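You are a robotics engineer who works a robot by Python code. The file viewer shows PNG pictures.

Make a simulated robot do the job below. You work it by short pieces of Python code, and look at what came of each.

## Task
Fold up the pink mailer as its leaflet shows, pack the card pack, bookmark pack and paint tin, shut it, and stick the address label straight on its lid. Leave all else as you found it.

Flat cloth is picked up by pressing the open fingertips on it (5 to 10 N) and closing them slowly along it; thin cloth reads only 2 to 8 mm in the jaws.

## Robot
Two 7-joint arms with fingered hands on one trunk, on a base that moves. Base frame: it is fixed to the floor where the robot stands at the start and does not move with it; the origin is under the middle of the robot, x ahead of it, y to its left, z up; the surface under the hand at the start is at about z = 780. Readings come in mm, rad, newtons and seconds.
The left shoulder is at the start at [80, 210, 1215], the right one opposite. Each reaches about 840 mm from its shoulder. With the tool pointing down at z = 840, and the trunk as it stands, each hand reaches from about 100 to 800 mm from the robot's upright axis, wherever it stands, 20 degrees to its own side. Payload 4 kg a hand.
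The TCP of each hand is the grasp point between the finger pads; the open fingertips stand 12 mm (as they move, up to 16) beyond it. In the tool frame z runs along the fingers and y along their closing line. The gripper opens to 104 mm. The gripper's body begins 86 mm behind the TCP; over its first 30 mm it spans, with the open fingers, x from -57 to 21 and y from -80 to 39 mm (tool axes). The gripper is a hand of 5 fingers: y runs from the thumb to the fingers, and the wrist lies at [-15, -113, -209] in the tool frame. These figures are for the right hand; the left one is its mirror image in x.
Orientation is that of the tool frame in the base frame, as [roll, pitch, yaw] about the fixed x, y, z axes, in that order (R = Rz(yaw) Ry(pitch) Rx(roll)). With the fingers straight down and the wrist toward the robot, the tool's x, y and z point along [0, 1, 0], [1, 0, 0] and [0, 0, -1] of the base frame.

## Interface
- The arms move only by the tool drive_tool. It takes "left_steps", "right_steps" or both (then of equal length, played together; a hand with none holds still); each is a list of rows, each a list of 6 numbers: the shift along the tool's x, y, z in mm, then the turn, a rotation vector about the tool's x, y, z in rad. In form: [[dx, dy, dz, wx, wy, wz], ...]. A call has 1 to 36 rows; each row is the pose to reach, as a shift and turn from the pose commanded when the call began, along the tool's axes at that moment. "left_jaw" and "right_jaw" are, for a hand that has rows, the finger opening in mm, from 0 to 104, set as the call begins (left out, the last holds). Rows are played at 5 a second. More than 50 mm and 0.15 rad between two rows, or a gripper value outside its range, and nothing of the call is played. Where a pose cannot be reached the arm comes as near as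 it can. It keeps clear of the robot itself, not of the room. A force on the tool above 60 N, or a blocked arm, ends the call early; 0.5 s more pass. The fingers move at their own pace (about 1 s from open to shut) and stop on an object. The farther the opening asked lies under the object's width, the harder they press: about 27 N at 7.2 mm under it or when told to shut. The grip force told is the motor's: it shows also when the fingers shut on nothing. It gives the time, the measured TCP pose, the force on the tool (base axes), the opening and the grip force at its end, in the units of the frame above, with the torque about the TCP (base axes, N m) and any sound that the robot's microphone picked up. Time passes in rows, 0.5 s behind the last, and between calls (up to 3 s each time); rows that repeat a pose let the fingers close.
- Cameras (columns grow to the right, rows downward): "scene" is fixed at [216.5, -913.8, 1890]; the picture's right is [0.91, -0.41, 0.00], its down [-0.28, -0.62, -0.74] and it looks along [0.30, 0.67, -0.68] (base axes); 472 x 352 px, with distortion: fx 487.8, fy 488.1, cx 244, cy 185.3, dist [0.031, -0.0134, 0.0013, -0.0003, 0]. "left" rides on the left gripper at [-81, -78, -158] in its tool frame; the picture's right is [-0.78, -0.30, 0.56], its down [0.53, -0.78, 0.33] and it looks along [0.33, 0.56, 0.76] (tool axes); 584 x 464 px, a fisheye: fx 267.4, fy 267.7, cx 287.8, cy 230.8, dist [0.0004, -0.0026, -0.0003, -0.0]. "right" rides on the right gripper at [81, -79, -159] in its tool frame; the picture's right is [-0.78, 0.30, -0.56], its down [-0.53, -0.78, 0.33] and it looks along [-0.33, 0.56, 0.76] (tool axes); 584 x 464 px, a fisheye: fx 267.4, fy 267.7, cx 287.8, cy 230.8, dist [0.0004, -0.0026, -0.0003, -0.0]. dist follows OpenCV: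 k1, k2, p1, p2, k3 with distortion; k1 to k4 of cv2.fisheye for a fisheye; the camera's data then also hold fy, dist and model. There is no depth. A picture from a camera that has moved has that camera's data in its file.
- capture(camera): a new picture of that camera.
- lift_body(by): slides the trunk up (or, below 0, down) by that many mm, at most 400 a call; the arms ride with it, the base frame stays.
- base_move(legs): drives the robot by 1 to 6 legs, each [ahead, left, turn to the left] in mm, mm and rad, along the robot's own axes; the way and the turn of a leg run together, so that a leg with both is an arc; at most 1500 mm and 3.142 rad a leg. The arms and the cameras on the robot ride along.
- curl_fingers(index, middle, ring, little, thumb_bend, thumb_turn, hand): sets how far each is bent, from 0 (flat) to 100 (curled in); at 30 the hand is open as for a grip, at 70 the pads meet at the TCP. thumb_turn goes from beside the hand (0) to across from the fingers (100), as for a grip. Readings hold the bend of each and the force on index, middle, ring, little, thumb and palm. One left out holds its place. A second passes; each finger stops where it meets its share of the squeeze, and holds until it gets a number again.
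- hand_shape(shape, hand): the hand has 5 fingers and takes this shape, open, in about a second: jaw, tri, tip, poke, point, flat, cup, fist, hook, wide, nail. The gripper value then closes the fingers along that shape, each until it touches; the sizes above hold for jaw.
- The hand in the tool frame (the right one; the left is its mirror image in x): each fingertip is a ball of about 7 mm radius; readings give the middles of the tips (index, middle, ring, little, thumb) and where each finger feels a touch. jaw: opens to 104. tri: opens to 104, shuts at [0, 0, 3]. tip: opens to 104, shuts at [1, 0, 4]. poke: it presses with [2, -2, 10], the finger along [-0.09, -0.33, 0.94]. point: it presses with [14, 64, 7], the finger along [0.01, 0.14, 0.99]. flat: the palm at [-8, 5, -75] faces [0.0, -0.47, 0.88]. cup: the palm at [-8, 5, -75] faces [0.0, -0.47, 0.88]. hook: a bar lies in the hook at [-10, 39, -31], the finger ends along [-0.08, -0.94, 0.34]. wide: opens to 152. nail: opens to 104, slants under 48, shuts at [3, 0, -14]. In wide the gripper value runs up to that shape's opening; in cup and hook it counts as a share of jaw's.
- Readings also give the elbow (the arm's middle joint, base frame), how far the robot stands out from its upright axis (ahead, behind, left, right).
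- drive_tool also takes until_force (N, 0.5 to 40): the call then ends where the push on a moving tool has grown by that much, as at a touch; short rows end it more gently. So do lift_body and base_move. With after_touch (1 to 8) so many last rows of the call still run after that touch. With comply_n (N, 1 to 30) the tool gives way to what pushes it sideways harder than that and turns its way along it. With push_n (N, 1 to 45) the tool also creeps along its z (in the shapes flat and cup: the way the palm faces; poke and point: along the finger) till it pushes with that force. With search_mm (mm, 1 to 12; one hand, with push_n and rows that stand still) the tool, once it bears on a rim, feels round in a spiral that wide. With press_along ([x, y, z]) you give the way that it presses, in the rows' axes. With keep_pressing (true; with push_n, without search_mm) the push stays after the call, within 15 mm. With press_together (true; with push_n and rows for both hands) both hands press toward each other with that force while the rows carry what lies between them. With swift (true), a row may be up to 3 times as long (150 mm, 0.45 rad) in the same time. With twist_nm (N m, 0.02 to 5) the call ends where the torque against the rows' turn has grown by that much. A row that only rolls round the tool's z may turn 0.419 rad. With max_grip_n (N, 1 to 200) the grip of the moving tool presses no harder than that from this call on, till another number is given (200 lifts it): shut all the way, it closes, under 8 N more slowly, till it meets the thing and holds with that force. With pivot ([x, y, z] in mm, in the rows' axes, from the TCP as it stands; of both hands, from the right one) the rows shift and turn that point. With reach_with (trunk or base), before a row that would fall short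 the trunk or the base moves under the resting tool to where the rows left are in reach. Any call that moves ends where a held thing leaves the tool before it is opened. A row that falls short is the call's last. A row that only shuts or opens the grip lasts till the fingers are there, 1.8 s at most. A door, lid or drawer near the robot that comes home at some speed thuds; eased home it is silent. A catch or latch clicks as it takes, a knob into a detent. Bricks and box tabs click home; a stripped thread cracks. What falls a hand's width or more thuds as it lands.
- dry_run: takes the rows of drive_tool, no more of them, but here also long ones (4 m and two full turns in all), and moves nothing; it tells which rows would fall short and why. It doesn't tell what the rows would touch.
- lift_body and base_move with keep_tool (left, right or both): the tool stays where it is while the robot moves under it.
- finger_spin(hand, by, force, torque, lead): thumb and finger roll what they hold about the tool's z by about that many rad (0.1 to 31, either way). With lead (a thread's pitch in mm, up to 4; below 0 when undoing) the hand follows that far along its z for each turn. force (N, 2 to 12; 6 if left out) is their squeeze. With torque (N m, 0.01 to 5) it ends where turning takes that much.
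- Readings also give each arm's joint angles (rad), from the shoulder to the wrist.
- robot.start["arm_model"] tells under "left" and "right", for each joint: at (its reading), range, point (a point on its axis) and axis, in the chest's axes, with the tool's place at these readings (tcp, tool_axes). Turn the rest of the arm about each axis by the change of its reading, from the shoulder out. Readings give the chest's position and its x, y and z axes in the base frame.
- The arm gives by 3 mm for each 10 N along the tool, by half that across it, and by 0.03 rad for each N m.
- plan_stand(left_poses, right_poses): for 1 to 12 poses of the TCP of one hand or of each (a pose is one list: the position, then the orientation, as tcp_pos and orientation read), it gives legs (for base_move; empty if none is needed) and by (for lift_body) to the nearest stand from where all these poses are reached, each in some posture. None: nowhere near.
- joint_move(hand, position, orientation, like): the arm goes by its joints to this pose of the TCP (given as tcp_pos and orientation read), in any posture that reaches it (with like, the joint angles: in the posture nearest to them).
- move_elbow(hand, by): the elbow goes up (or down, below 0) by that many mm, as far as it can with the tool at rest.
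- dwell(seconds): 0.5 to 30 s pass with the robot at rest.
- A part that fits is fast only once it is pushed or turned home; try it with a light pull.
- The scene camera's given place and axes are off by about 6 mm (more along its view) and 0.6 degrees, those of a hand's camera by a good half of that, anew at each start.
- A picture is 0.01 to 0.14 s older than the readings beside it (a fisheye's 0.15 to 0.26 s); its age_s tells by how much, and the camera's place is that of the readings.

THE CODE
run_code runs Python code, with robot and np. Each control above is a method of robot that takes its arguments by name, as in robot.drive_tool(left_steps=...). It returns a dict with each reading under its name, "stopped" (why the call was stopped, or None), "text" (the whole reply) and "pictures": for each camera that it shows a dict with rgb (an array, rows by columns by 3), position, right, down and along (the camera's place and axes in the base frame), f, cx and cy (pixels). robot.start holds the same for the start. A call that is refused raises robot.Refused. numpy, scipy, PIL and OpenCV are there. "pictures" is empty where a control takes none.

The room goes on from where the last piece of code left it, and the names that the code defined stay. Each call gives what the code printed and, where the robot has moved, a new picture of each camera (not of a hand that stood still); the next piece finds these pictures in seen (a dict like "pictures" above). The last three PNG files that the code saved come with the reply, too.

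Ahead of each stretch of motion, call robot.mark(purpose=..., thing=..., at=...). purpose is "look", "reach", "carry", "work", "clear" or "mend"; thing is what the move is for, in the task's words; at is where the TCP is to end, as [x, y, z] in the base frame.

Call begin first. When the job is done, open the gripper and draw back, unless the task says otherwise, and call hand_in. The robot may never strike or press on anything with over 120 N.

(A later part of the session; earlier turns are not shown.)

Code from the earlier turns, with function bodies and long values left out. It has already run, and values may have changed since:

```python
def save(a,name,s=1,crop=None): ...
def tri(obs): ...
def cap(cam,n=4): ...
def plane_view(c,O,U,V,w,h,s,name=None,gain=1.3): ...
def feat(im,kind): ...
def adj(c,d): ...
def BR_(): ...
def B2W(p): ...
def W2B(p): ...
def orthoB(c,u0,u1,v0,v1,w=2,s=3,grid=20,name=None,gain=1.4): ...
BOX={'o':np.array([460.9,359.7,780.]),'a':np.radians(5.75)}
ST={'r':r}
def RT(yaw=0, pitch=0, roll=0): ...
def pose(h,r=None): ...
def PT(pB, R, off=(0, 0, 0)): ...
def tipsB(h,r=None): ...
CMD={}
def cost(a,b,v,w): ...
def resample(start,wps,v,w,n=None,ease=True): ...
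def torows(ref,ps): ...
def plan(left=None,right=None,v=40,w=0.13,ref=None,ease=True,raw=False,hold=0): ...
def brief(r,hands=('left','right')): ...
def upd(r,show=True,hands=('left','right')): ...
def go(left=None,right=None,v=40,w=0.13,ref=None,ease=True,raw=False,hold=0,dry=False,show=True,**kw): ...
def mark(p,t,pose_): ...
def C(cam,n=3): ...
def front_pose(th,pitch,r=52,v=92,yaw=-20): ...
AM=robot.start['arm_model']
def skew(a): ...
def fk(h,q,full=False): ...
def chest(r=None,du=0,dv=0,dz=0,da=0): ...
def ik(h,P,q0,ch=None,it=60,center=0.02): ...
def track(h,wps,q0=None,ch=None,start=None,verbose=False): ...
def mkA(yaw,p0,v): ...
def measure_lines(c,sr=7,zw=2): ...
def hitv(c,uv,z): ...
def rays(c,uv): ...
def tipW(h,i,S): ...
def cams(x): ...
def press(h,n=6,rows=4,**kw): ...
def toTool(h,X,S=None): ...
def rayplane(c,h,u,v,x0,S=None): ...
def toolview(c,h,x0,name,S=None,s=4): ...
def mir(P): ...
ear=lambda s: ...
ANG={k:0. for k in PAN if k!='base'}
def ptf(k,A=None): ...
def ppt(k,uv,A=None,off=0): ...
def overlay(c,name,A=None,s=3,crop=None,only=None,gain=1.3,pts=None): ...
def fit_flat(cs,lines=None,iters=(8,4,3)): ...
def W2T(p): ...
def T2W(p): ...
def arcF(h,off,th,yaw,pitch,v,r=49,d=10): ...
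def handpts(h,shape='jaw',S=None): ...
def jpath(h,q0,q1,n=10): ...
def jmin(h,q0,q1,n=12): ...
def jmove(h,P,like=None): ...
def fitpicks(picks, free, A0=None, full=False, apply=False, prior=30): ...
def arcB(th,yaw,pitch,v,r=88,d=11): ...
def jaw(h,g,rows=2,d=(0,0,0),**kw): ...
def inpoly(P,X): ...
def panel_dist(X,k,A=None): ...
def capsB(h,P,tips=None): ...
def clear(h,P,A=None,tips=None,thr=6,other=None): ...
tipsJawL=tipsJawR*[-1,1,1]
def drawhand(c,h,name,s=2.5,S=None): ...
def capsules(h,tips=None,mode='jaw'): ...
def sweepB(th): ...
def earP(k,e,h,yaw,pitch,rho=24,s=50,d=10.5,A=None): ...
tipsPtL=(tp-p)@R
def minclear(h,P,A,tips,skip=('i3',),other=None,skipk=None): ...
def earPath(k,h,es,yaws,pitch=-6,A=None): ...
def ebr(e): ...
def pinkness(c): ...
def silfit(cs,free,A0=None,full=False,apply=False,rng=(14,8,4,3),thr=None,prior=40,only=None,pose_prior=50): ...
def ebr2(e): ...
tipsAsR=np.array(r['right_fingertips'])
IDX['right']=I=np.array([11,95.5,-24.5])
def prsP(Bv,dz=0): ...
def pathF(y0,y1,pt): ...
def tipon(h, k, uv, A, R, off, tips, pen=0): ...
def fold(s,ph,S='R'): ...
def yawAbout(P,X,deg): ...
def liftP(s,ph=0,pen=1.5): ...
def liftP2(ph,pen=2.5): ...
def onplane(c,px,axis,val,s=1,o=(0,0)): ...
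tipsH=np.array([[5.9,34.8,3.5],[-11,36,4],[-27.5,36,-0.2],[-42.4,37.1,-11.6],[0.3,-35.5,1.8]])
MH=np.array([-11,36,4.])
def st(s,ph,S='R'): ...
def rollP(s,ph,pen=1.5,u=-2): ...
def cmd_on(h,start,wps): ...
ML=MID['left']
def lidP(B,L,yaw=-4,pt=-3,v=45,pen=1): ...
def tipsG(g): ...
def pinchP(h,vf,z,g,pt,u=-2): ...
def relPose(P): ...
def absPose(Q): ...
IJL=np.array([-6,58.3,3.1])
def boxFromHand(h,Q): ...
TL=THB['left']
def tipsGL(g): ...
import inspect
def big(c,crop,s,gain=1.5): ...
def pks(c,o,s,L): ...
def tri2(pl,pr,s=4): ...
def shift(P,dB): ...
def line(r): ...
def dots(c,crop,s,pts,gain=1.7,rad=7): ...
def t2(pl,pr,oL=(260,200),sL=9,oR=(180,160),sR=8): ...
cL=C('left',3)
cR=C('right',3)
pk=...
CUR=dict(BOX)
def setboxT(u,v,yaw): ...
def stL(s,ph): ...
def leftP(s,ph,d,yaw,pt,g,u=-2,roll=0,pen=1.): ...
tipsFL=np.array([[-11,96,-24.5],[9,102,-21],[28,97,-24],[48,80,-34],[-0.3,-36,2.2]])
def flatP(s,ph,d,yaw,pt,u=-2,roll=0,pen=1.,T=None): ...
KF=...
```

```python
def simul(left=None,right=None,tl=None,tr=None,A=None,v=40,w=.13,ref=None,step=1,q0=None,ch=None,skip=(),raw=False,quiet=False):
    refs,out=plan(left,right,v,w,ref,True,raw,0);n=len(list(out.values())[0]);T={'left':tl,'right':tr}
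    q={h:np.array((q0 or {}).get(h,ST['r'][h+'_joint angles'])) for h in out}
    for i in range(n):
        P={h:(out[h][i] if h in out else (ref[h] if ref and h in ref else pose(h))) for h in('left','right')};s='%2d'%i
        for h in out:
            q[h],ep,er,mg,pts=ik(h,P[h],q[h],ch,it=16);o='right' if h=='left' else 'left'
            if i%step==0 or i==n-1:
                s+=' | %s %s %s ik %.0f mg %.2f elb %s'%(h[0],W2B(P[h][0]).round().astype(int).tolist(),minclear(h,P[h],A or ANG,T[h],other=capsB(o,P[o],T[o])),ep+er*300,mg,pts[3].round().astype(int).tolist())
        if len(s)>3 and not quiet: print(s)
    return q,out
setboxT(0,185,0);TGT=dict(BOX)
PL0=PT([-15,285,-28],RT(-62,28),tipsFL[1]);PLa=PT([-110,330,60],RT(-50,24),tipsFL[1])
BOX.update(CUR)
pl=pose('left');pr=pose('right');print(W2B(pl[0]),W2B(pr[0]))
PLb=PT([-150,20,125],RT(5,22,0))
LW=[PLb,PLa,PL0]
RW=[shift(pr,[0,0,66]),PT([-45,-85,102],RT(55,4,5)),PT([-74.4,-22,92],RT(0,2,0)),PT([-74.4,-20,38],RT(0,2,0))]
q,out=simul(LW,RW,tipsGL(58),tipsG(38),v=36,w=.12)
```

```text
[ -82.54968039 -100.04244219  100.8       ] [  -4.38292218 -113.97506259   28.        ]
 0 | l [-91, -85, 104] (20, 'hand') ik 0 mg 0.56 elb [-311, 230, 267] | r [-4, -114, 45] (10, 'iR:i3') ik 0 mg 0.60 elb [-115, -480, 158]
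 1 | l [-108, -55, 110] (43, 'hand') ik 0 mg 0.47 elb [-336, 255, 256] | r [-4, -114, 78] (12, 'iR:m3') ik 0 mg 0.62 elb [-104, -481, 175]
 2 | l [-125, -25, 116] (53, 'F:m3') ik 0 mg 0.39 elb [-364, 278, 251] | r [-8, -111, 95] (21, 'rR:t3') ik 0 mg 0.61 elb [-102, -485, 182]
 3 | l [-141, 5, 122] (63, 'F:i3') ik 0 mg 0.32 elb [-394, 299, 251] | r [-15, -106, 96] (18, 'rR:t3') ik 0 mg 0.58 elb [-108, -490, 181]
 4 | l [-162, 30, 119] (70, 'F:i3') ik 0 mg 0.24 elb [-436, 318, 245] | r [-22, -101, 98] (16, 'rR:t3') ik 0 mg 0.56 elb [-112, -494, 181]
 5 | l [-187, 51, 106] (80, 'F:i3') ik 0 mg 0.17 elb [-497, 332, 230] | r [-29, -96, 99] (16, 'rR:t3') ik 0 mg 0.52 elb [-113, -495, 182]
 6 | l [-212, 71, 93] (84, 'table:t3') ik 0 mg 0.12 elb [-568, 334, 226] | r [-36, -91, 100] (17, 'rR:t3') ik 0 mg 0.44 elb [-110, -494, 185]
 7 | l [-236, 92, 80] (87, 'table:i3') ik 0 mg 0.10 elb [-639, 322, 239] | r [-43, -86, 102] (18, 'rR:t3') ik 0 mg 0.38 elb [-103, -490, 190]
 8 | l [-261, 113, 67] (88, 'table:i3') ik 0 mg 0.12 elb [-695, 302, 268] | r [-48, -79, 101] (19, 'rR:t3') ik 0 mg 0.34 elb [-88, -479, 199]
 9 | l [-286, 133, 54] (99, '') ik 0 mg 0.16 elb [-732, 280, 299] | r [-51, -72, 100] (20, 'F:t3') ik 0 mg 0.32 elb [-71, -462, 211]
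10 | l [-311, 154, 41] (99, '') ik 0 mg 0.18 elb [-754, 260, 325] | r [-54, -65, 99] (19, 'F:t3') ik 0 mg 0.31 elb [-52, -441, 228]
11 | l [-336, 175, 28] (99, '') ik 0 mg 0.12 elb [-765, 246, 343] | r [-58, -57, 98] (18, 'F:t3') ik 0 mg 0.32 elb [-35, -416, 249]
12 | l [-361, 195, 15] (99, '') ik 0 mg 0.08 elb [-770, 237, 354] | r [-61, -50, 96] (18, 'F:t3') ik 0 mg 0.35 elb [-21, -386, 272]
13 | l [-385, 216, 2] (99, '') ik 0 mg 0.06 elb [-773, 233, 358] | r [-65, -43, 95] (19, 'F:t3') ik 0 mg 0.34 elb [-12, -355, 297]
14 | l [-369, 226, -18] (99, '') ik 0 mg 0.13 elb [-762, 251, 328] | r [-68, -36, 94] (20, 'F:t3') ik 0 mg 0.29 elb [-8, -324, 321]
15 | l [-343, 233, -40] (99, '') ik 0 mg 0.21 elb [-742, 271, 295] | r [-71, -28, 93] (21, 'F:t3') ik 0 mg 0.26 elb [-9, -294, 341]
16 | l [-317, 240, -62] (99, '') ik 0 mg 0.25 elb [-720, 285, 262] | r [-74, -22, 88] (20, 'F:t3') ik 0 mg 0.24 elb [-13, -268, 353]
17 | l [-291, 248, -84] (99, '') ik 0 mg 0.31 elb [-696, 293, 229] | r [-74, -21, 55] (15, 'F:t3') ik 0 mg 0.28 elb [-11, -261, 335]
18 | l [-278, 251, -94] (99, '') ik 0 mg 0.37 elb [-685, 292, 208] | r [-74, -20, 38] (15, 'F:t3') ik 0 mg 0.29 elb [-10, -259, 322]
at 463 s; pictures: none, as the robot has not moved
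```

```python
setboxT(35,182,0);TGT=dict(BOX)
PL0=PT([-15,288,-26],RT(-64,28),tipsFL[1]);PLa=PT([-75,345,40],RT(-58,26));PLb=PT([-95,120,140],RT(-44,24,0))
print(W2B(PL0[0]),W2B(pl[0]))
q=np.array(ST['r']['left_joint angles'])
for s,ph,yw,pt in [(0,0,-64,28)]+KF[1:]:
    P,d,n=flatP(s,ph,46,yw,pt,u=-15);q,ep,er,mg,pts=ik('left',P,q)
    print(' ',s,ph,d,n,clear('left',P,{**ANG,**stL(s,ph)},tipsFL,thr=3),'ik',round(ep,1),round(er,2),round(mg,2),q.round(2),pts[3].round(),pts[5].round())
BOX.update(CUR)
LW=[PLb,PLa,PL0]
q,out=simul(LW,RW,tipsGL(58),tipsG(38),v=40,w=.125)
d=go(left=LW,right=RW,v=40,w=.125,dry=True)
```

```text
[-58.24728026 356.13951657 -92.42799885] [-132.82647064  -45.75750406  100.8       ]
  0 0 31.5 m2 {'iL:m2': -1} ik 0.0 0.0 0.47 [ 1.4   0.86 -1.83  1.4  -1.01  0.85  1.53] [-412.  565.  114.] [-132.  491.   35.]
  20 8 21.2 m2 {'iL:m2': -1, 'iL:m3': 1} ik 0.0 0.0 0.49 [ 1.38  1.15 -1.86  1.68 -1.1   0.71  1.94] [-398.  610.  189.] [-135.  476.  134.]
  45 12 12.0 m2 {'iL:i3': 1, 'iL:m2': -1, 'iL:m3': 0} ik 0.0 0.0 0.65 [ 1.22  1.3  -1.72  1.69 -1.04  0.83  2.04] [-352.  614.  228.] [-99. 453. 200.]
  70 15 9.0 m3 {'iL:i3': 1, 'iL:m3': -1} ik 0.0 0.0 0.76 [ 1.02  1.41 -1.64  1.63 -1.    0.9   2.12] [-294.  597.  258.] [-63. 406. 244.]
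  88 20 9.0 m3 {'iL:m3': -1} ik 0.0 0.0 0.71 [ 0.84  1.45 -1.6   1.55 -1.    0.96  2.15] [-250.  571.  271.] [-35. 361. 263.]
  90 50 9.0 m3 {'iL:m3': -1} ik 0.0 0.0 0.68 [ 0.73  1.48 -1.61  1.51 -1.06  0.97  2.23] [-223.  549.  280.] [-26. 322. 269.]
  90 85 9.0 m3 {'iL:i3': 3, 'iL:m3': -1, 'iL:r3': 2} ik 0.0 0.0 0.67 [ 0.62  1.49 -1.61  1.46 -1.15  1.02  2.3 ] [-201.  524.  283.] [-17. 287. 268.]
  89 115 9.0 m3 {'iL:i3': 1, 'iL:m3': -1, 'iL:r3': 0} ik 0.0 0.0 0.54 [ 0.5   1.55 -1.62  1.43 -1.3   1.14  2.46] [-179.  496.  300.] [-15. 244. 285.]
 0 | l [-89, -84, 105] (17, 'hand') ik 0 mg 0.55 elb [-316, 236, 267] | r [-4, -114, 48] (10, 'iR:i3') ik 0 mg 0.60 elb [-113, -480, 160]
 1 | l [-101, -53, 112] (37, 'hand') ik 0 mg 0.47 elb [-352, 271, 257] | r [-4, -114, 87] (16, 'iR:m3') ik 0 mg 0.62 elb [-101, -481, 180]
 2 | l [-114, -21, 120] (57, 'hand') ik 0 mg 0.40 elb [-394, 300, 254] | r [-11, -109, 95] (20, 'rR:t3') ik 0 mg 0.60 elb [-105, -487, 182]
 3 | l [-126, 10, 128] (66, 'F:m3') ik 0 mg 0.35 elb [-440, 322, 257] | r [-19, -104, 97] (17, 'rR:t3') ik 0 mg 0.57 elb [-110, -493, 181]
 4 | l [-138, 42, 136] (76, 'F:m3') ik 0 mg 0.33 elb [-488, 337, 266] | r [-27, -98, 98] (16, 'rR:t3') ik 0 mg 0.55 elb [-113, -495, 182]
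 5 | l [-152, 71, 133] (78, 'F:m3') ik 0 mg 0.32 elb [-538, 343, 269] | r [-34, -92, 100] (16, 'rR:t3') ik 0 mg 0.46 elb [-111, -495, 185]
 6 | l [-168, 99, 119] (75, 'F:m3') ik 0 mg 0.34 elb [-587, 340, 270] | r [-42, -87, 101] (18, 'rR:t3') ik 0 mg 0.39 elb [-104, -491, 190]
 7 | l [-183, 127, 105] (79, 'F:m3') ik 0 mg 0.37 elb [-624, 334, 291] | r [-48, -80, 101] (19, 'rR:t3') ik 0 mg 0.34 elb [-89, -479, 199]
 8 | l [-199, 154, 91] (92, 'F:i3') ik 0 mg 0.43 elb [-634, 328, 351] | r [-51, -72, 100] (20, 'F:t3') ik 0 mg 0.32 elb [-70, -461, 212]
 9 | l [-214, 182, 77] (99, '') ik 0 mg 0.29 elb [-617, 318, 408] | r [-55, -63, 99] (19, 'F:t3') ik 0 mg 0.31 elb [-49, -437, 230]
10 | l [-230, 210, 63] (99, '') ik 0 mg 0.30 elb [-625, 316, 406] | r [-59, -55, 97] (18, 'F:t3') ik 0 mg 0.33 elb [-31, -407, 253]
11 | l [-245, 237, 49] (99, '') ik 0 mg 0.30 elb [-642, 317, 389] | r [-63, -47, 96] (18, 'F:t3') ik 0 mg 0.36 elb [-17, -374, 279]
12 | l [-255, 257, 28] (99, '') ik 0 mg 0.31 elb [-655, 319, 357] | r [-66, -39, 95] (19, 'F:t3') ik 0 mg 0.31 elb [-9, -339, 306]
13 | l [-253, 262, -7] (99, '') ik 0 mg 0.33 elb [-658, 323, 312] | r [-70, -31, 93] (21, 'F:t3') ik 0 mg 0.26 elb [-8, -305, 331]
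14 | l [-251, 267, -41] (99, '') ik 0 mg 0.36 elb [-658, 321, 269] | r [-74, -23, 92] (23, 'F:t3') ik 0 mg 0.23 elb [-12, -273, 351]
15 | l [-249, 271, -75] (99, '') ik 0 mg 0.40 elb [-654, 314, 227] | r [-74, -21, 58] (15, 'F:t3') ik 0 mg 0.27 elb [-11, -262, 335]
16 | l [-248, 274, -92] (99, '') ik 0 mg 0.46 elb [-653, 305, 202] | r [-74, -20, 38] (15, 'F:t3') ik 0 mg 0.29 elb [-10, -259, 321]
17 rows: every row is in reach
left fingertips at the last pose, as now bent (base frame): [[387.0, 870.0, 693.0], [401.0, 879.0, 693.0], [414.0, 888.0, 696.0], [426.0, 900.0, 709.0], [373.0, 904.0, 675.0]]
right fingertips at the last pose, as now bent (base frame): [[418.0, 542.0, 817.0], [410.0, 527.0, 818.0], [403.0, 513.0, 821.0], [396.0, 499.0, 833.0], [370.0, 562.0, 817.0]]
at 463 s; pictures: scene
```

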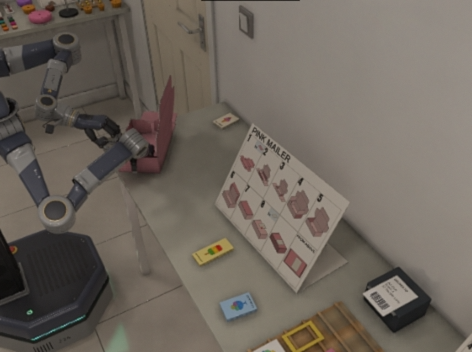

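```python
mark('reach','front wall of the mailer (right hand); left side flap (left hand)',RW[-1])
r=go(left=LW,right=RW,v=40,w=.125,left_jaw=58,right_jaw=38)
if not r['stopped']:
    r=jaw('right',0,rows=3,max_grip_n=12)
cL=C('left',2);cR=C('right',2)
overlay(cR,'r.png',s=2);overlay(cL,'l.png',s=2)
```

```text
t 469.8 stopped: None {}
  left tcpB [-248.5, 274.5, -96.3] F(B) [0.6, 0.6, 0.1] ff [0.0, 0.1, 0.0, 0.0, 0.0, 0.0] gap 57.8 grip 0.0
     tips [[-222.2, 252.8, -82.9], [-213.4, 267.1, -82.6], [-206.6, 281.6, -79.7], [-203.0, 297.1, -67.9], [-276.3, 289.4, -116.2]] elbowB [-563.0, 123.0, 18.0] q [1.05, 0.32, -0.62, 1.31, 1.32, -1.58, -1.57]
  right tcpB [-74.3, -21.1, 38.6] F(B) [-0.1, -0.3, 0.3] ff [0.0, 0.0, 0.0, 0.0, 0.0, 0.0] gap 38.7 grip 0.0
     tips [[-48.3, -15.3, 35.6], [-48.3, -31.9, 36.4], [-47.3, -48.6, 39.8], [-46.5, -62.6, 51.9], [-102.2, -20.9, 34.8]] elbowB [-11.0, -267.0, 276.0] q [0.44, 1.46, -1.76, 1.99, 0.82, -1.83, 2.14]
   ["left joints allow a turn about the tool's z of: [1.92, -3.84]", "right joints allow a turn about the tool's z of: [1.047, -1.222]"]
t 472.4 stopped: None {}
  right tcpB [-74.3, -20.9, 38.4] F(B) [-1.4, 0.4, -0.2] ff [8.3, 1.2, 1.3, 1.4, 12.4, 0.0] gap 0.0 grip 12.1
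     tips [[-69.7, -13.7, 33.6], [-68.9, -32.4, 35.9], [-70.7, -49.4, 38.5], [-71.5, -64.0, 50.7], [-81.7, -20.4, 35.5]] elbowB [-11.0, -267.0, 276.0] q [0.44, 1.46, -1.76, 1.99, 0.82, -1.83, 2.14]
   ['right_touch: [[7.2, 0.6, 4.7], [-11.3, -1.4, 3.9], [-27.0, -0.9, -0.2], [-43.5, -1.6, -11.9], [-0.2, -2.7, 3.5]]', "right joints allow a turn about the tool's z of: [1.047, -1.222]"]
at 472 s; pictures: scene, right, left, r.png, l.png
```

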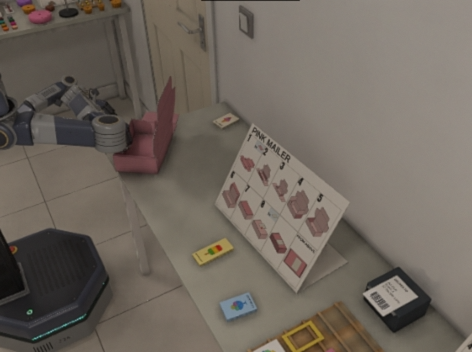

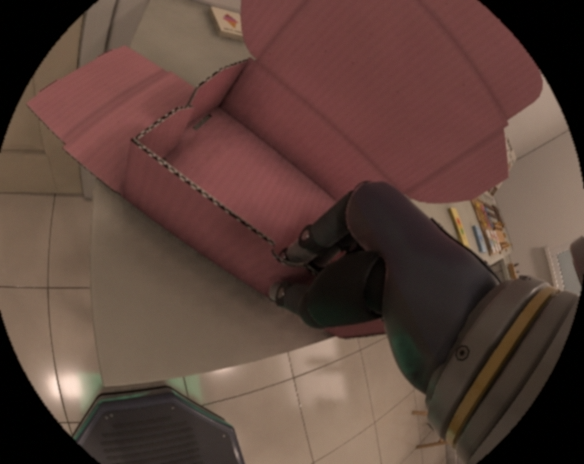

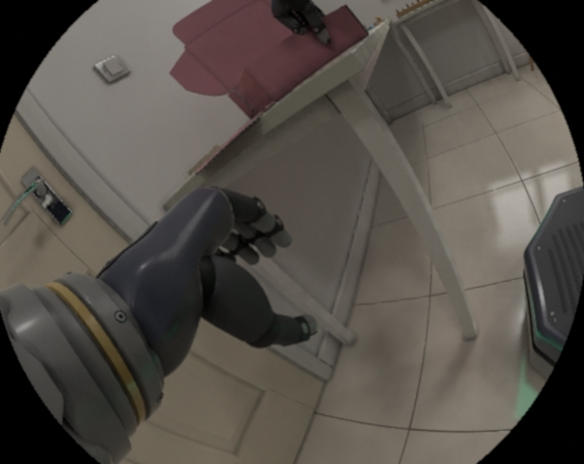

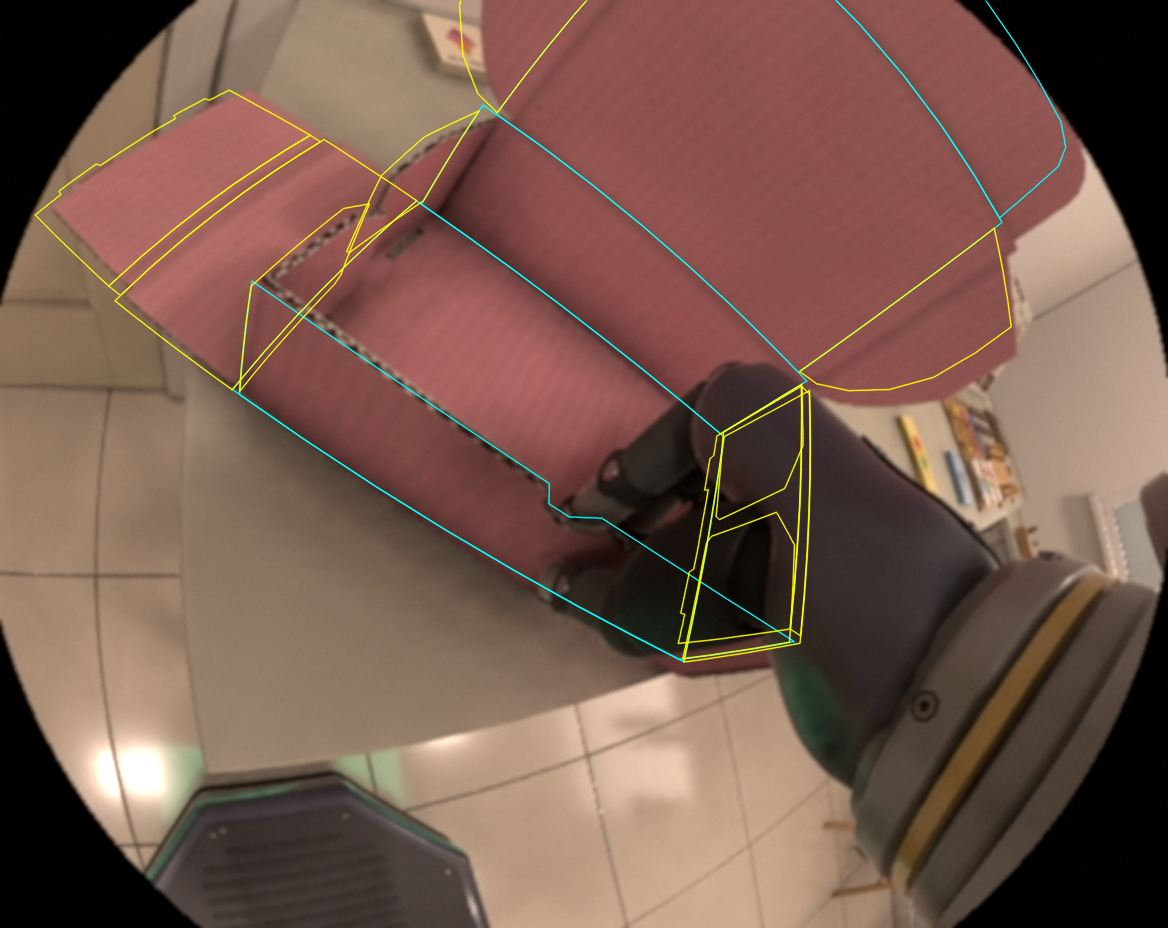

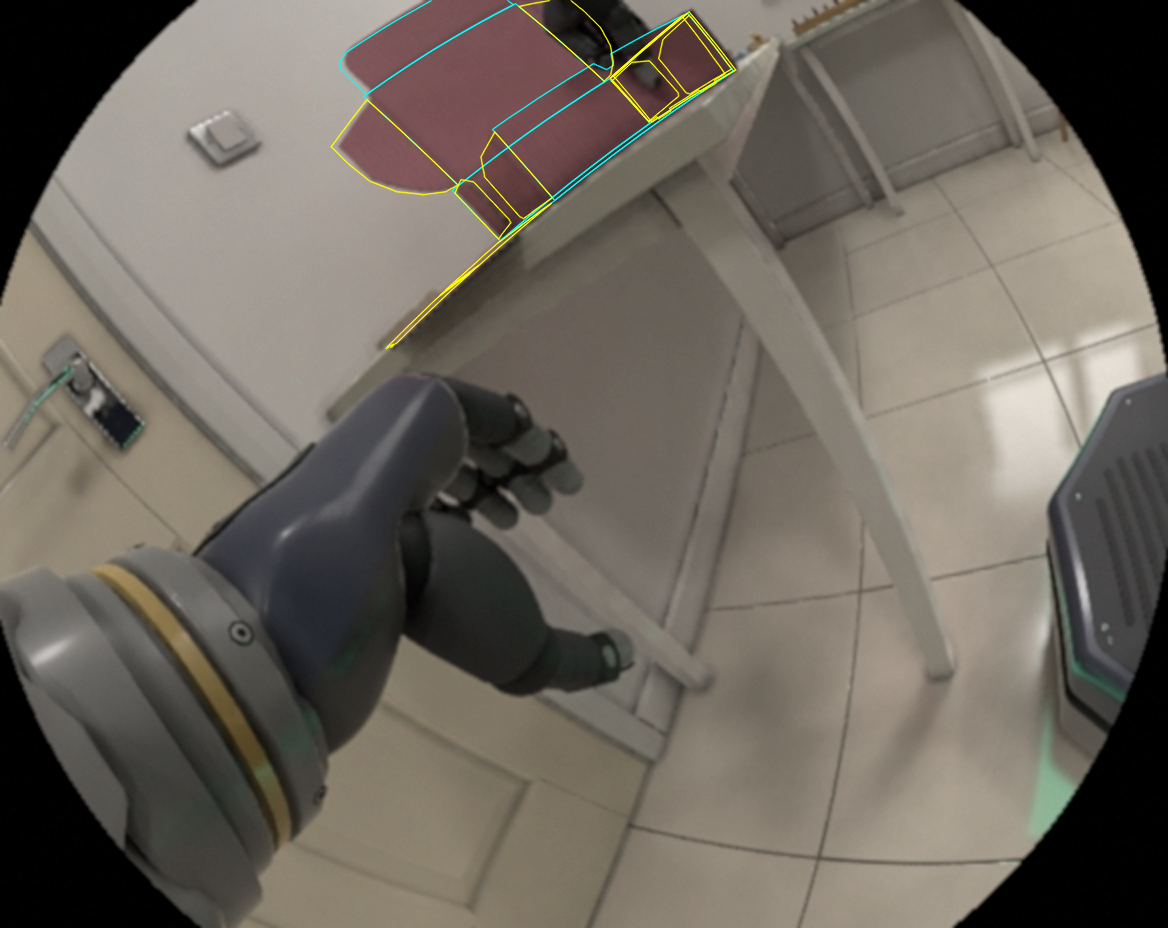

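```python
pk=pks(cR,(0,0),2,[('iL',(-68,257),(55,207)),('iL',(68,257),(245,92)),('sL',(-74.6,183.5),(124,293)),('base',(-74.4,116),(246,388)),('F',(-141.4,112.5),(268,277)),('B',(142.7,112.5),(497,117)),('L',(287.7,-104.5),(1012,240)),('F',(-132,0),(558,520))])
A,R,t=fitpicks(pk,['F','B','L'],apply=True)
QR=relPose(pose('right'));print(QR[0])
CUR=dict(BOX);BOX.update(TGT);PRt=absPose(QR);BOX.update(CUR)
PRt=(PRt[0]+[0,0,0.3],PRt[1])
q,out=simul(None,[PRt],None,None,v=15,w=.075,step=3)
mark('carry','pink mailer: square to the table, left flap over the edge',PRt)
r=go(right=[PRt],v=15,w=.075)
boxFromHand('right',QR);print(W2T(BOX['o']),np.degrees(BOX['a'])-5.81)
if not r['stopped']:
    robot.mark(purpose='reach',thing='left side flap of the mailer',at=np.round(pose('left')[0]).tolist())
    r=upd(robot.curl_fingers(index=0,middle=0,ring=0,little=0,hand='left'),hands=('left',));print(r['left_fingertips'],r['left_bend'])
cL=C('left',2);cR=C('right',2)
overlay(cR,'r.png',s=2);overlay(cL,'l.png',s=2)
```

```text
pose [-2.9 -5.8 -2.6] {'F': np.float64(90.6), 'B': np.float64(89.0), 'L': np.float64(-10.8)} res [[-1.6, -0.6], [1.9, -0.7], [1.7, 0.8], [-2.6, 0.0], [-0.8, 0.4], [0.0, -0.7], [-0.6, 1.0], [2.8, -0.7]]
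[-70.68628961 -18.2269621   38.4       ]
 0 | r [-69, -19, 38] (-8, 'F:t3') ik 0 mg 0.24 elb [6, -267, 294]
 3 | r [-60, -26, 39] (-11, 'F:t2') ik 0 mg 0.40 elb [9, -310, 297]
 6 | r [-50, -33, 39] (-6, 'F:t2') ik 0 mg 0.44 elb [3, -362, 277]
 9 | r [-42, -38, 39] (4, 'F:t2') ik 0 mg 0.43 elb [-11, -404, 254]
t 474.9 stopped: None {}
  right tcpB [-42.5, -37.5, 38.6] F(B) [0.8, -0.3, -2.1] ff [10.8, 0.9, 1.2, 0.0, 13.0, 0.0] gap 0.0 grip 11.7
     tips [[-42.0, -29.3, 34.1], [-31.0, -42.9, 36.1], [-22.5, -57.7, 38.9], [-13.7, -69.2, 50.9], [-48.5, -41.9, 35.7]] elbowB [-3.0, -392.0, 324.0] q [0.86, 1.61, -1.87, 2.15, 0.73, -1.15, 1.5]
   ['right_touch: [[7.6, 1.1, 5.1], [-10.4, -1.6, 3.4], [-26.2, -2.6, -0.2], -, [0.1, -3.1, 3.4]]', "right joints allow a turn about the tool's z of: [1.745, -0.349]"]
[ 35.28766021 183.0201969    0.        ] 0.18723010339421453
t 476.1 stopped: None {}
  left tcpB [-57.3, 356.1, -96.4] F(B) [-0.0, -0.2, 0.9] ff [0.0, 0.0, 0.0, 0.1, 0.1, 0.1] gap 105.1 grip 0.0
     tips [[-36.7, 291.2, -48.4], [-15.0, 294.1, -48.1], [1.2, 307.3, -42.0], [3.3, 338.8, -52.8], [-71.8, 384.2, -116.3]] elbowB [-403.0, 413.0, 14.0] q [1.05, 0.32, -0.62, 1.32, 1.32, -1.58, -1.56]
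   ['right_touch: [[6.8, 0.8, 4.9], [-10.8, -1.1, 3.5], [-27.2, -2.9, -0.6], -, [0.2, -2.5, 3.2]]']
[[-10.0, 82.0, -10.8], [10.8, 88.2, -7.9], [31.1, 86.9, -15.6], [46.8, 57.7, -19.0], [-0.7, -37.2, 2.8]] [13.0, 13.0, 10.0, 28.0, 46.0, 99.0]
at 476 s; pictures: scene, right, left, r.png, l.png
```

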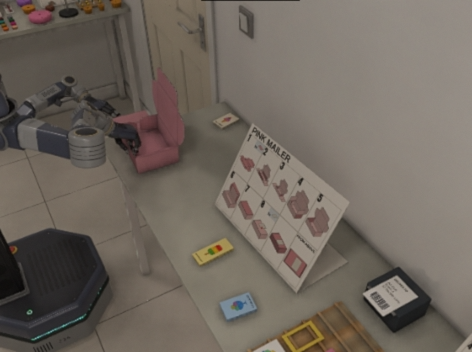

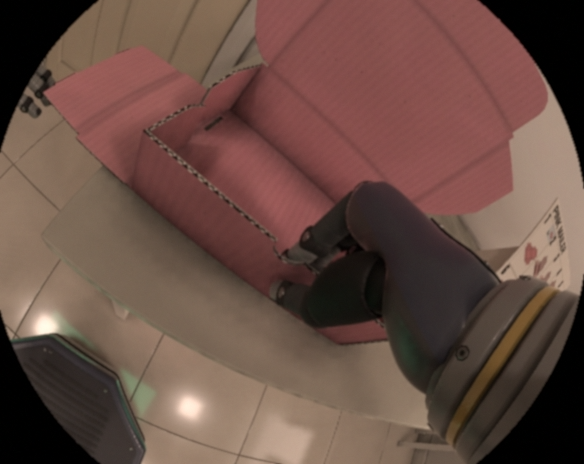

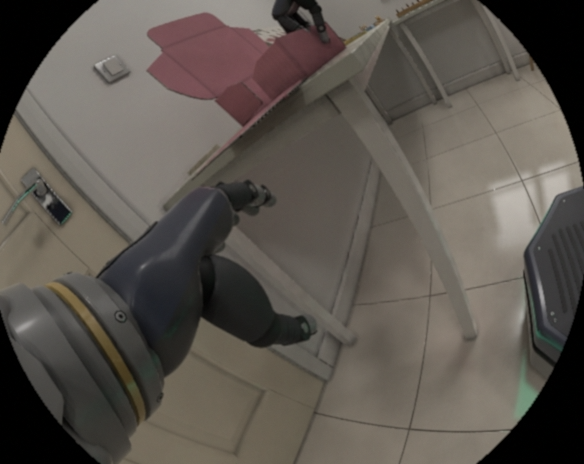

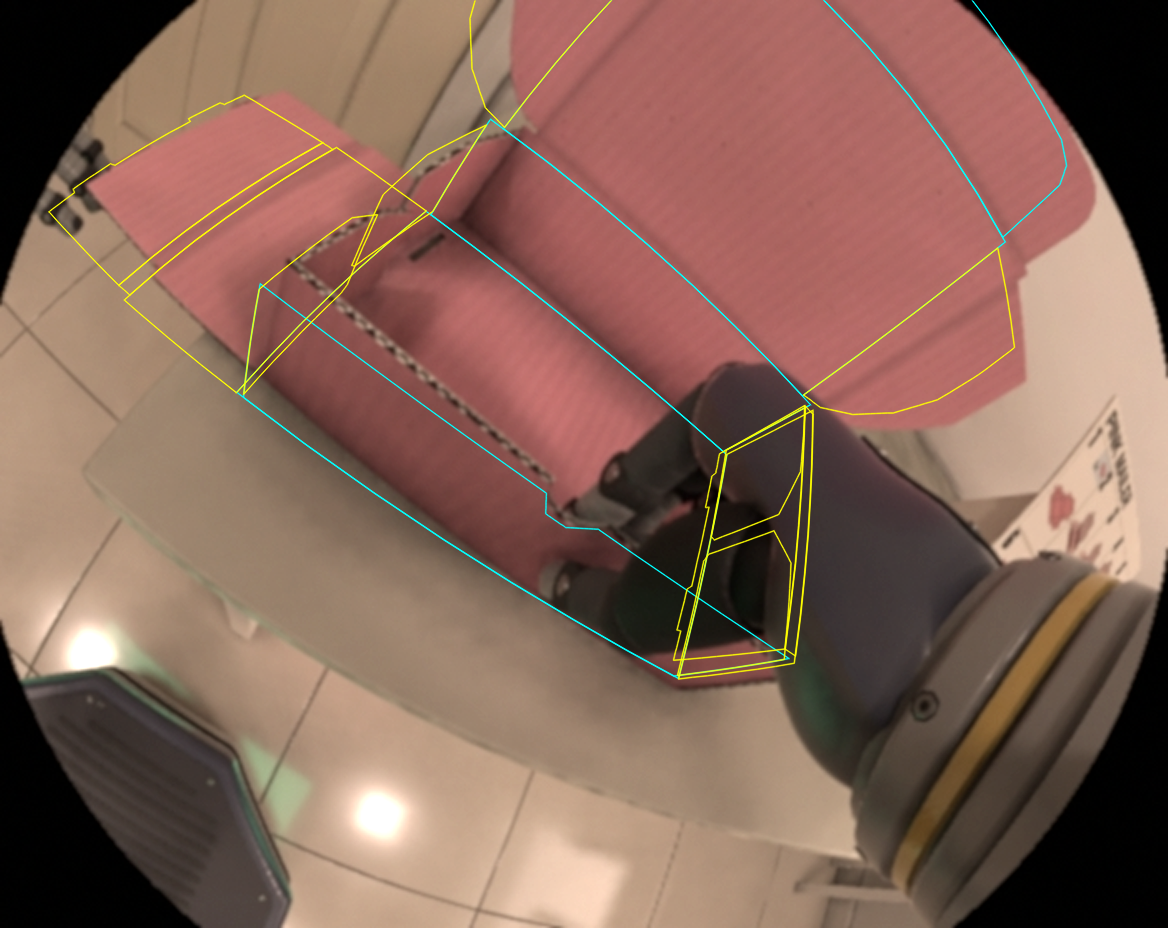

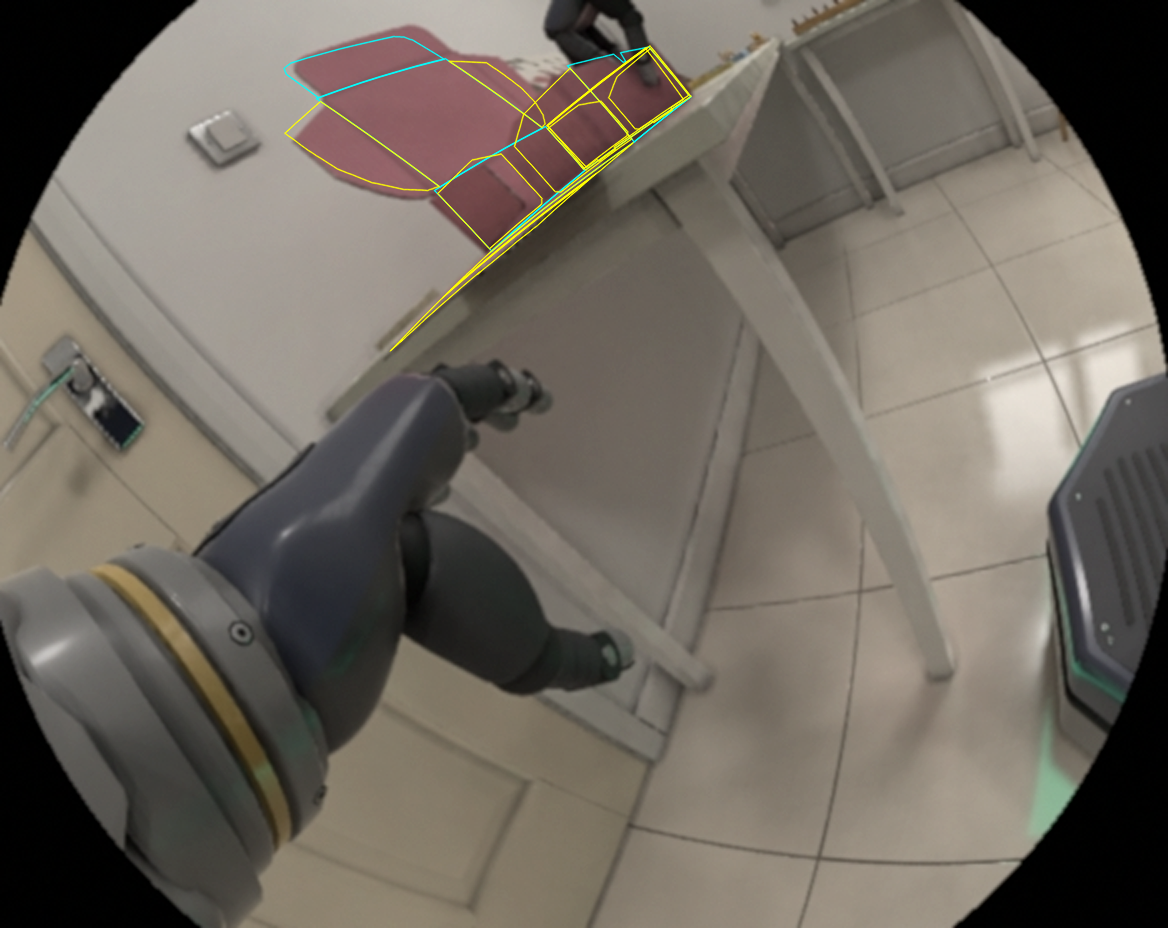

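```python
rr=robot.capture(camera='left');print({k:rr[k] for k in rr if k in('left_fingertips','left_bend','clock')})
pk=pks(cR,(0,0),2,[('iL',(-68,257),(88,182)),('iL',(68,257),(283,92)),('sL',(-74.6,183.5),(151,270)),('base',(-74.4,116),(261,371)),('F',(-141.4,112.5),(291,262)),('B',(142.7,112.5),(528,130)),('L',(287.7,-104.5),(1026,272)),('F',(-132,0),(562,516)),('base',(-74.4,-116),(678,684))])
A,R,t=fitpicks(pk,['F','B','L'],apply=True)
A,R,t=silfit([cL,cR],['B','L','sL'],only=['base','T','fL','fR','sL','iL','L'],rng=(5,4,3),apply=False)
print(W2T(BOX['o']),np.degrees(BOX['a'])-5.81)
overlay(cR,'r.png',s=4,crop=(20,20,300,270))
```

```text
{}
pose [ 4.6 -6.8 -4.3] {'F': np.float64(89.5), 'B': np.float64(83.0), 'L': np.float64(1.8)} res [[0.5, 1.7], [0.7, -0.4], [3.1, 2.2], [-0.4, -0.2], [-0.5, 0.6], [-0.3, -2.6], [0.1, -0.1], [0.1, -1.6], [-0.3, 1.0]]
pose [-0.4 -1.8  0.2] {'B': 83.6, 'L': -0.4, 'sL': 1.3} rms 0.36 {'base': 8, 'T': 32, 'fL': 26, 'fR': 38, 'sL': 18, 'iL': 37, 'L': 2}
[ 39.8843794  176.25943888   0.        ] -4.103377043050616
at 476 s; pictures: r.png
```

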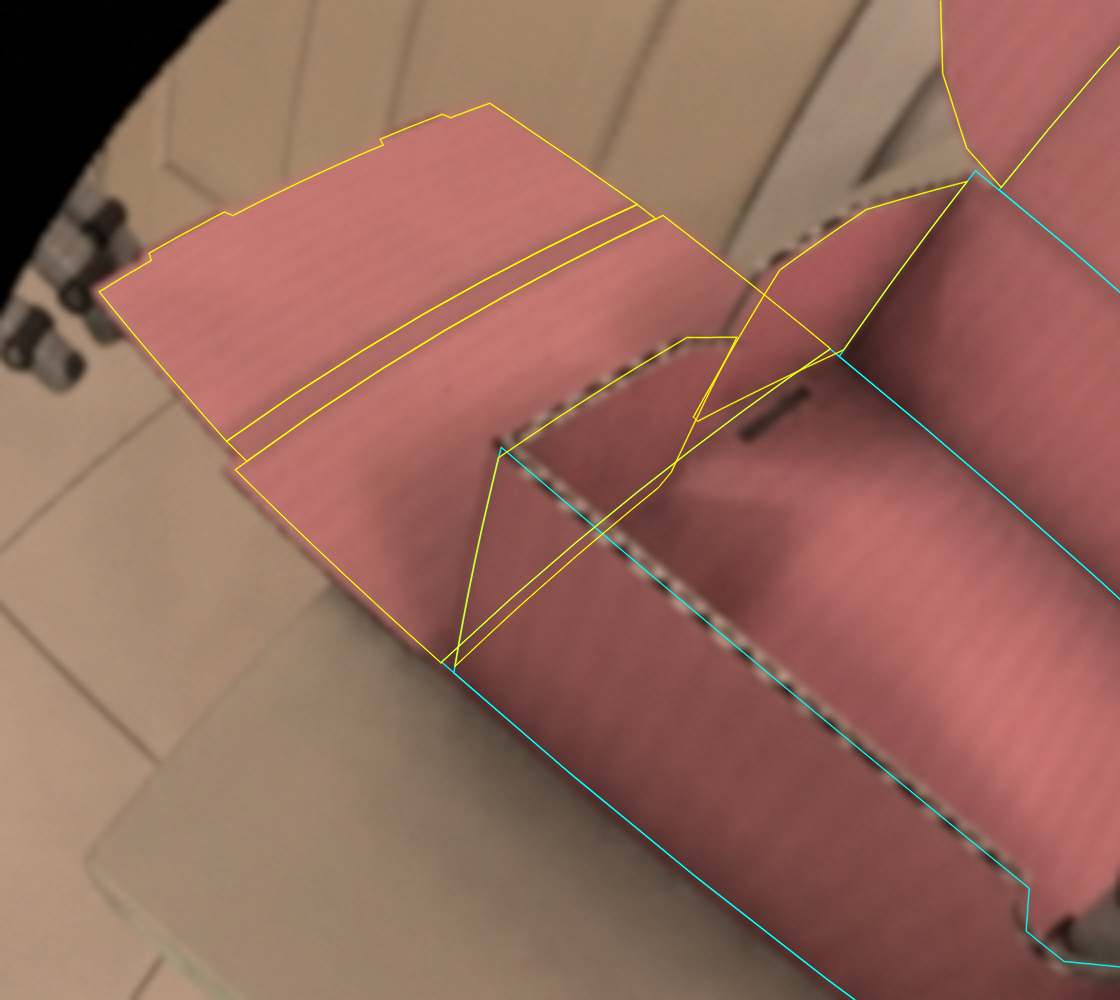

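```python
ANG.update({'B':83.5,'L':0,'eBL':83})
KF=[(0,0,-64,28),(20,8,-66,24),(45,12,-72,19),(70,15,-78,16),(87,22,-83,15),(89,50,-86,15),(89,78,-88,15)]
LIFT=[flatP(s,ph,46,yw,pt,u=-10)[0] for s,ph,yw,pt in KF]
KR=[(72,52,20),(84,68,17),(88,90,12),(88,112,8),(88,135,5),(88,152,4)]
def rollL(s,ph,pt,u=-2):
    th=s+ph;return leftP(s,ph,56-(th-113)*.085,-90,pt,58,u=u,roll=-4,pen=1.)
ROLL=[]
for s,ph,pt in KR:
    P,d,n=rollL(s,ph,pt);ROLL.append(P);print(s,ph,d,n,W2B(P[0]).round(),W2B(P[0]+tipsGL(58)@P[1].T)[[1,4]].round().tolist(),clear('left',P,{**ANG,**stL(s,ph)},tipsGL(58),thr=5,other=capsB('right',pose('right'))))
for (s,ph,_,_),P in zip(KF,LIFT): print(s,ph,W2B(P[0]).round(),W2B(P[0]+tipsFL@P[1].T)[[1,4]].round().tolist(),clear('left',P,{**ANG,**stL(s,ph)},tipsFL,thr=5,other=capsB('right',pose('right'))))
def pinL(g,z=24,pt=4,roll=-8): 
    T=tipsGL(g);return PT([-6,124.8,z-4],RT(-90,pt,roll),T[4])
P=pinL(6);print(W2B(P[0]).round(1),clear('left',P,{**ANG,**stL(90,180)},tipsGL(6),thr=8,other=capsB('right',pose('right'))))
d=go(left=LIFT+ROLL+[P],v=30,w=.1,dry=True)
print(track('left',LIFT+ROLL+[P],verbose=True)[:2])
```

```text
72 52 9.0 m3 [-14. 148. 116.] [[-2.0, 112.0, 124.0], [-15.0, 181.0, 101.0]] {'iL:i3': 0, 'iL:m2': 3, 'iL:m3': -1, 'iL:r2': 5, 'iL:r3': 1}
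84 68 9.0 m3 [-13. 112. 102.] [[-2.0, 77.0, 108.0], [-15.0, 146.0, 89.0]] {'iL:i3': 0, 'iL:m3': -1, 'iL:r3': 2}
88 90 9.0 m3 [-13.  99.  82.] [[-2.0, 62.0, 85.0], [-14.0, 134.0, 72.0]] {'iL:i3': 0, 'iL:m3': -1, 'iL:r3': 1}
88 112 9.0 m3 [-13.  99.  64.] [[-2.0, 63.0, 65.0], [-14.0, 135.0, 57.0]] {'iL:i3': 0, 'iL:m3': -1, 'iL:r3': 1}
88 135 9.0 m3 [-13. 107.  48.] [[-2.0, 70.0, 46.0], [-14.0, 143.0, 42.0]] {'iL:i3': 0, 'iL:m3': -1, 'iL:r3': 1}
88 152 9.0 m3 [-13. 117.  38.] [[-2.0, 80.0, 35.0], [-14.0, 153.0, 33.0]] {'iL:i3': 0, 'iL:m3': -1, 'iL:r3': 0}
0 0 [-53. 306. -95.] [[-10.0, 237.0, -28.0], [-67.0, 333.0, -114.0]] {'iL:m1': 3, 'iL:m2': -1}
20 8 [-53. 310. -29.] [[-10.0, 236.0, 32.0], [-66.0, 339.0, -45.0]] {'iL:m2': -1, 'iL:m3': 0}
45 12 [-46. 286.  34.] [[-10.0, 204.0, 88.0], [-57.0, 318.0, 21.0]] {'iL:i3': 1, 'iL:m2': -1, 'iL:m3': 0}
70 15 [-38. 242.  69.] [[-10.0, 154.0, 118.0], [-45.0, 275.0, 57.0]] {'iL:i3': 1, 'iL:m2': 5, 'iL:m3': -1}
87 22 [-30. 203.  76.] [[-10.0, 112.0, 123.0], [-35.0, 237.0, 65.0]] {'iL:i3': 4, 'iL:m3': -1}
89 50 [-25. 177.  66.] [[-10.0, 85.0, 113.0], [-28.0, 211.0, 55.0]] {'iL:i3': 4, 'iL:m3': -1, 'iL:r3': 5}
89 78 [-22. 162.  47.] [[-10.0, 69.0, 94.0], [-24.0, 196.0, 36.0]] {'iL:i3': 2, 'iL:m3': -1, 'iL:r3': 2}
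[ -5.2 114.7  23.2] {'eBL:l3': 6, 'eBL:r3': 8, 'eBL:t2': 7, 'eBL:t3': 5, 'eFL:i2': 7, 'eFL:i3': 1, 'eFL:m3': 6, 'eFL:t3': 2, 'iL:i1': 5, 'iL:i2': 0, 'iL:i3': -6, 'iL:l1': 6, 'iL:l2': 4, 'iL:l3': -6, 'iL:m3': -6, 'iL:r2': 7, 'iL:r3': -6, 'rL:l1': 8, 'sL:i3': 5, 'sL:l3': 5, 'sL:m3': 5, 'sL:r3': 5, 'sL:t2': 6, 'sL:t3': -2}
20 rows: every row is in reach
left fingertips at the last pose, as now bent (base frame): [[466.0, 569.0, 826.0], [487.0, 563.0, 820.0], [507.0, 565.0, 824.0], [523.0, 595.0, 825.0], [470.0, 686.0, 802.0]]
[-66. 323. -94.] [ 0.96  0.37 -0.67  1.27  1.36 -1.49 -1.54] 0.0 0.52 elb [-423.  396.   19.] wr [-144.  506.   37.]
[-53. 307. -78.] [ 0.91  0.42 -0.72  1.29  1.38 -1.46 -1.47] 0.0 0.55 elb [-411.  407.   25.] wr [-124.  490.   57.]
[-53. 309. -39.] [ 0.93  0.49 -0.76  1.39  1.39 -1.5  -1.33] 0.0 0.51 elb [-403.  426.   34.] wr [-117.  489.  104.]
[-50. 300.  -2.] [ 0.91  0.6  -0.83  1.45  1.43 -1.51 -1.2 ] 0.0 0.5 elb [-385.  449.   50.] wr [-103.  476.  150.]
[-46. 286.  35.] [ 0.87  0.73 -0.89  1.48  1.49 -1.51 -1.09] 0.0 0.49 elb [-361.  474.   74.] wr [-86. 457. 196.]
[-41. 255.  59.] [ 0.8   0.85 -0.94  1.47  1.55 -1.48 -1.01] 0.0 0.52 elb [-332.  487.   99.] wr [-66. 424. 226.]
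[-34. 221.  73.] [ 0.7   0.95 -0.99  1.43  1.6  -1.45 -0.98] 0.0 0.56 elb [-301.  487.  122.] wr [-46. 386. 245.]
[-27. 184.  69.] [ 0.59  1.   -1.02  1.36  1.64 -1.41 -1.01] 0.0 0.6 elb [-276.  475.  134.] wr [-26. 349. 242.]
[-21. 160.  54.] [ 0.52  1.01 -1.04  1.28  1.66 -1.38 -1.07] 0.0 0.63 elb [-264.  462.  136.] wr [-10. 326. 225.]
[-17. 153.  92.] [ 0.47  1.08 -1.    1.23  1.75 -1.42 -1.03] 0.0 0.59 elb [-247.  459.  154.] wr [  4. 326. 254.]
[-14. 134. 111.] [ 0.42  1.13 -0.98  1.19  1.79 -1.42 -0.99] 0.0 0.58 elb [-232.  449.  167.] wr [ 13. 310. 271.]
[-13. 104.  89.] [ 0.33  1.15 -1.04  1.17  1.72 -1.37 -0.94] 0.0 0.64 elb [-219.  431.  173.] wr [ 14. 264. 264.]
[-13. 104.  54.] [ 0.29  1.16 -1.12  1.14  1.64 -1.36 -0.93] 0.0 0.64 elb [-212.  423.  178.] wr [ 16. 239. 248.]
[ -5. 115.  23.] [ 0.24  1.16 -1.13  0.99  1.66 -1.4  -1.  ] 0.0 0.61 elb [-208.  411.  178.] wr [ 38. 242. 220.]
(np.float64(0.0), np.float64(0.49))
at 476 s; pictures: scene
```

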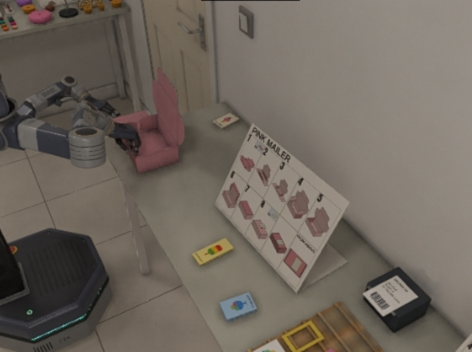

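```python
mark('reach','under the left side flap',LIFT[0])
r=go(left=[shift(LIFT[0],[0,8,-7])],v=22,w=.1,ref=dict(CMD))
tipsFL=np.array(r['left_fingertips']);print(tipsFL.tolist(),r['left_bend'])
LIFT=[flatP(s,ph,45,yw,pt,u=-10)[0] for s,ph,yw,pt in KF]
if not r['stopped'] and r['left_bend'][1]<6:
    mark('work','left side wall: raise it and push its inner flap over',LIFT[-1])
    r=go(left=LIFT,v=17,w=.1,ref=dict(CMD))
    brief(r,('right',))
cL=C('left',2);cR=C('right',2)
ANG.update(stL(89,78))
overlay(cR,'r.png',s=4,crop=(20,0,320,270),only=['sL','iL','rL','F']);save(big(cL,(150,100,450,400),4),'l.png')
```

```text
t 477.4 stopped: None {}
  left tcpB [-53.8, 311.5, -102.4] F(B) [0.2, 0.7, 0.0] ff [0.0, 0.0, 0.1, 0.1, 0.0, 0.0] gap 121.8 grip 0.0
     tips [[-31.8, 240.3, -34.5], [-7.1, 240.3, -35.9], [7.3, 257.6, -35.1], [11.5, 291.2, -50.2], [-68.2, 339.6, -122.2]] elbowB [-414.0, 401.0, 23.0] q [0.88, 0.39, -0.65, 1.21, 1.37, -1.46, -1.56]
   ['right_touch: [[6.5, 0.6, 4.6], [-11.1, -1.0, 3.1], [-26.7, -2.4, 0.1], -, [-0.4, -3.1, 2.6]]', "left joints allow a turn about the tool's z of: [1.92, -4.014]"]
[[-11.3, 96.8, -25.8], [10.9, 105.7, -19.5], [31.4, 97.8, -24.6], [49.9, 65.7, -24.5], [-0.7, -37.2, 2.8]] [0.0, 0.0, 0.0, 17.0, 57.0, 100.0]
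t 481.7 stopped: None {}
  left tcpB [-21.9, 165.3, 47.8] F(B) [0.4, 1.4, 1.3] ff [1.5, 0.9, 0.1, 0.0, 0.1, 0.1] gap 121.7 grip 1.6
     tips [[-30.5, 79.1, 97.8], [-16.3, 65.3, 103.8], [12.9, 78.8, 97.4], [33.9, 103.8, 104.2], [-24.0, 200.3, 35.2]] elbowB [-277.0, 423.0, 100.0] q [0.41, 0.85, -0.75, 1.3, 1.43, -1.54, -1.08]
   ['left_touch: [[-13.5, 98.0, -18.8], [1.5, 113.1, -22.7], -, -, -]', 'right_touch: [[8.1, 1.7, 4.8], [-9.6, -1.8, 2.2], -, -, [-0.6, -3.2, 2.9]]', "left joints allow a turn about the tool's z of: [2.094, -2.443]"]
t 481.7 stopped: None {}
  right tcpB [-73.0, -19.8, 39.3] F(B) [0.6, -2.3, -2.3] ff [12.2, 0.5, 0.3, 0.1, 12.5, 0.0] gap 0.0 grip 12.2
     tips [[-67.3, -11.7, 34.4], [-67.8, -29.9, 37.3], [-70.1, -47.1, 40.1], [-66.3, -62.0, 51.7], [-80.4, -20.1, 36.4]] elbowB [-234.0, -334.0, 323.0] q [0.86, 1.61, -1.88, 2.15, 0.71, -1.16, 1.51]
   ['left_touch: [[-13.5, 98.0, -18.8], [1.5, 113.1, -22.7], -, -, -]', 'right_touch: [[8.1, 1.7, 4.8], [-9.6, -1.8, 2.2], -, -, [-0.6, -3.2, 2.9]]', "left joints allow a turn about the tool's z of: [2.094, -2.443]"]
at 482 s; pictures: scene, left, r.png, l.png
```

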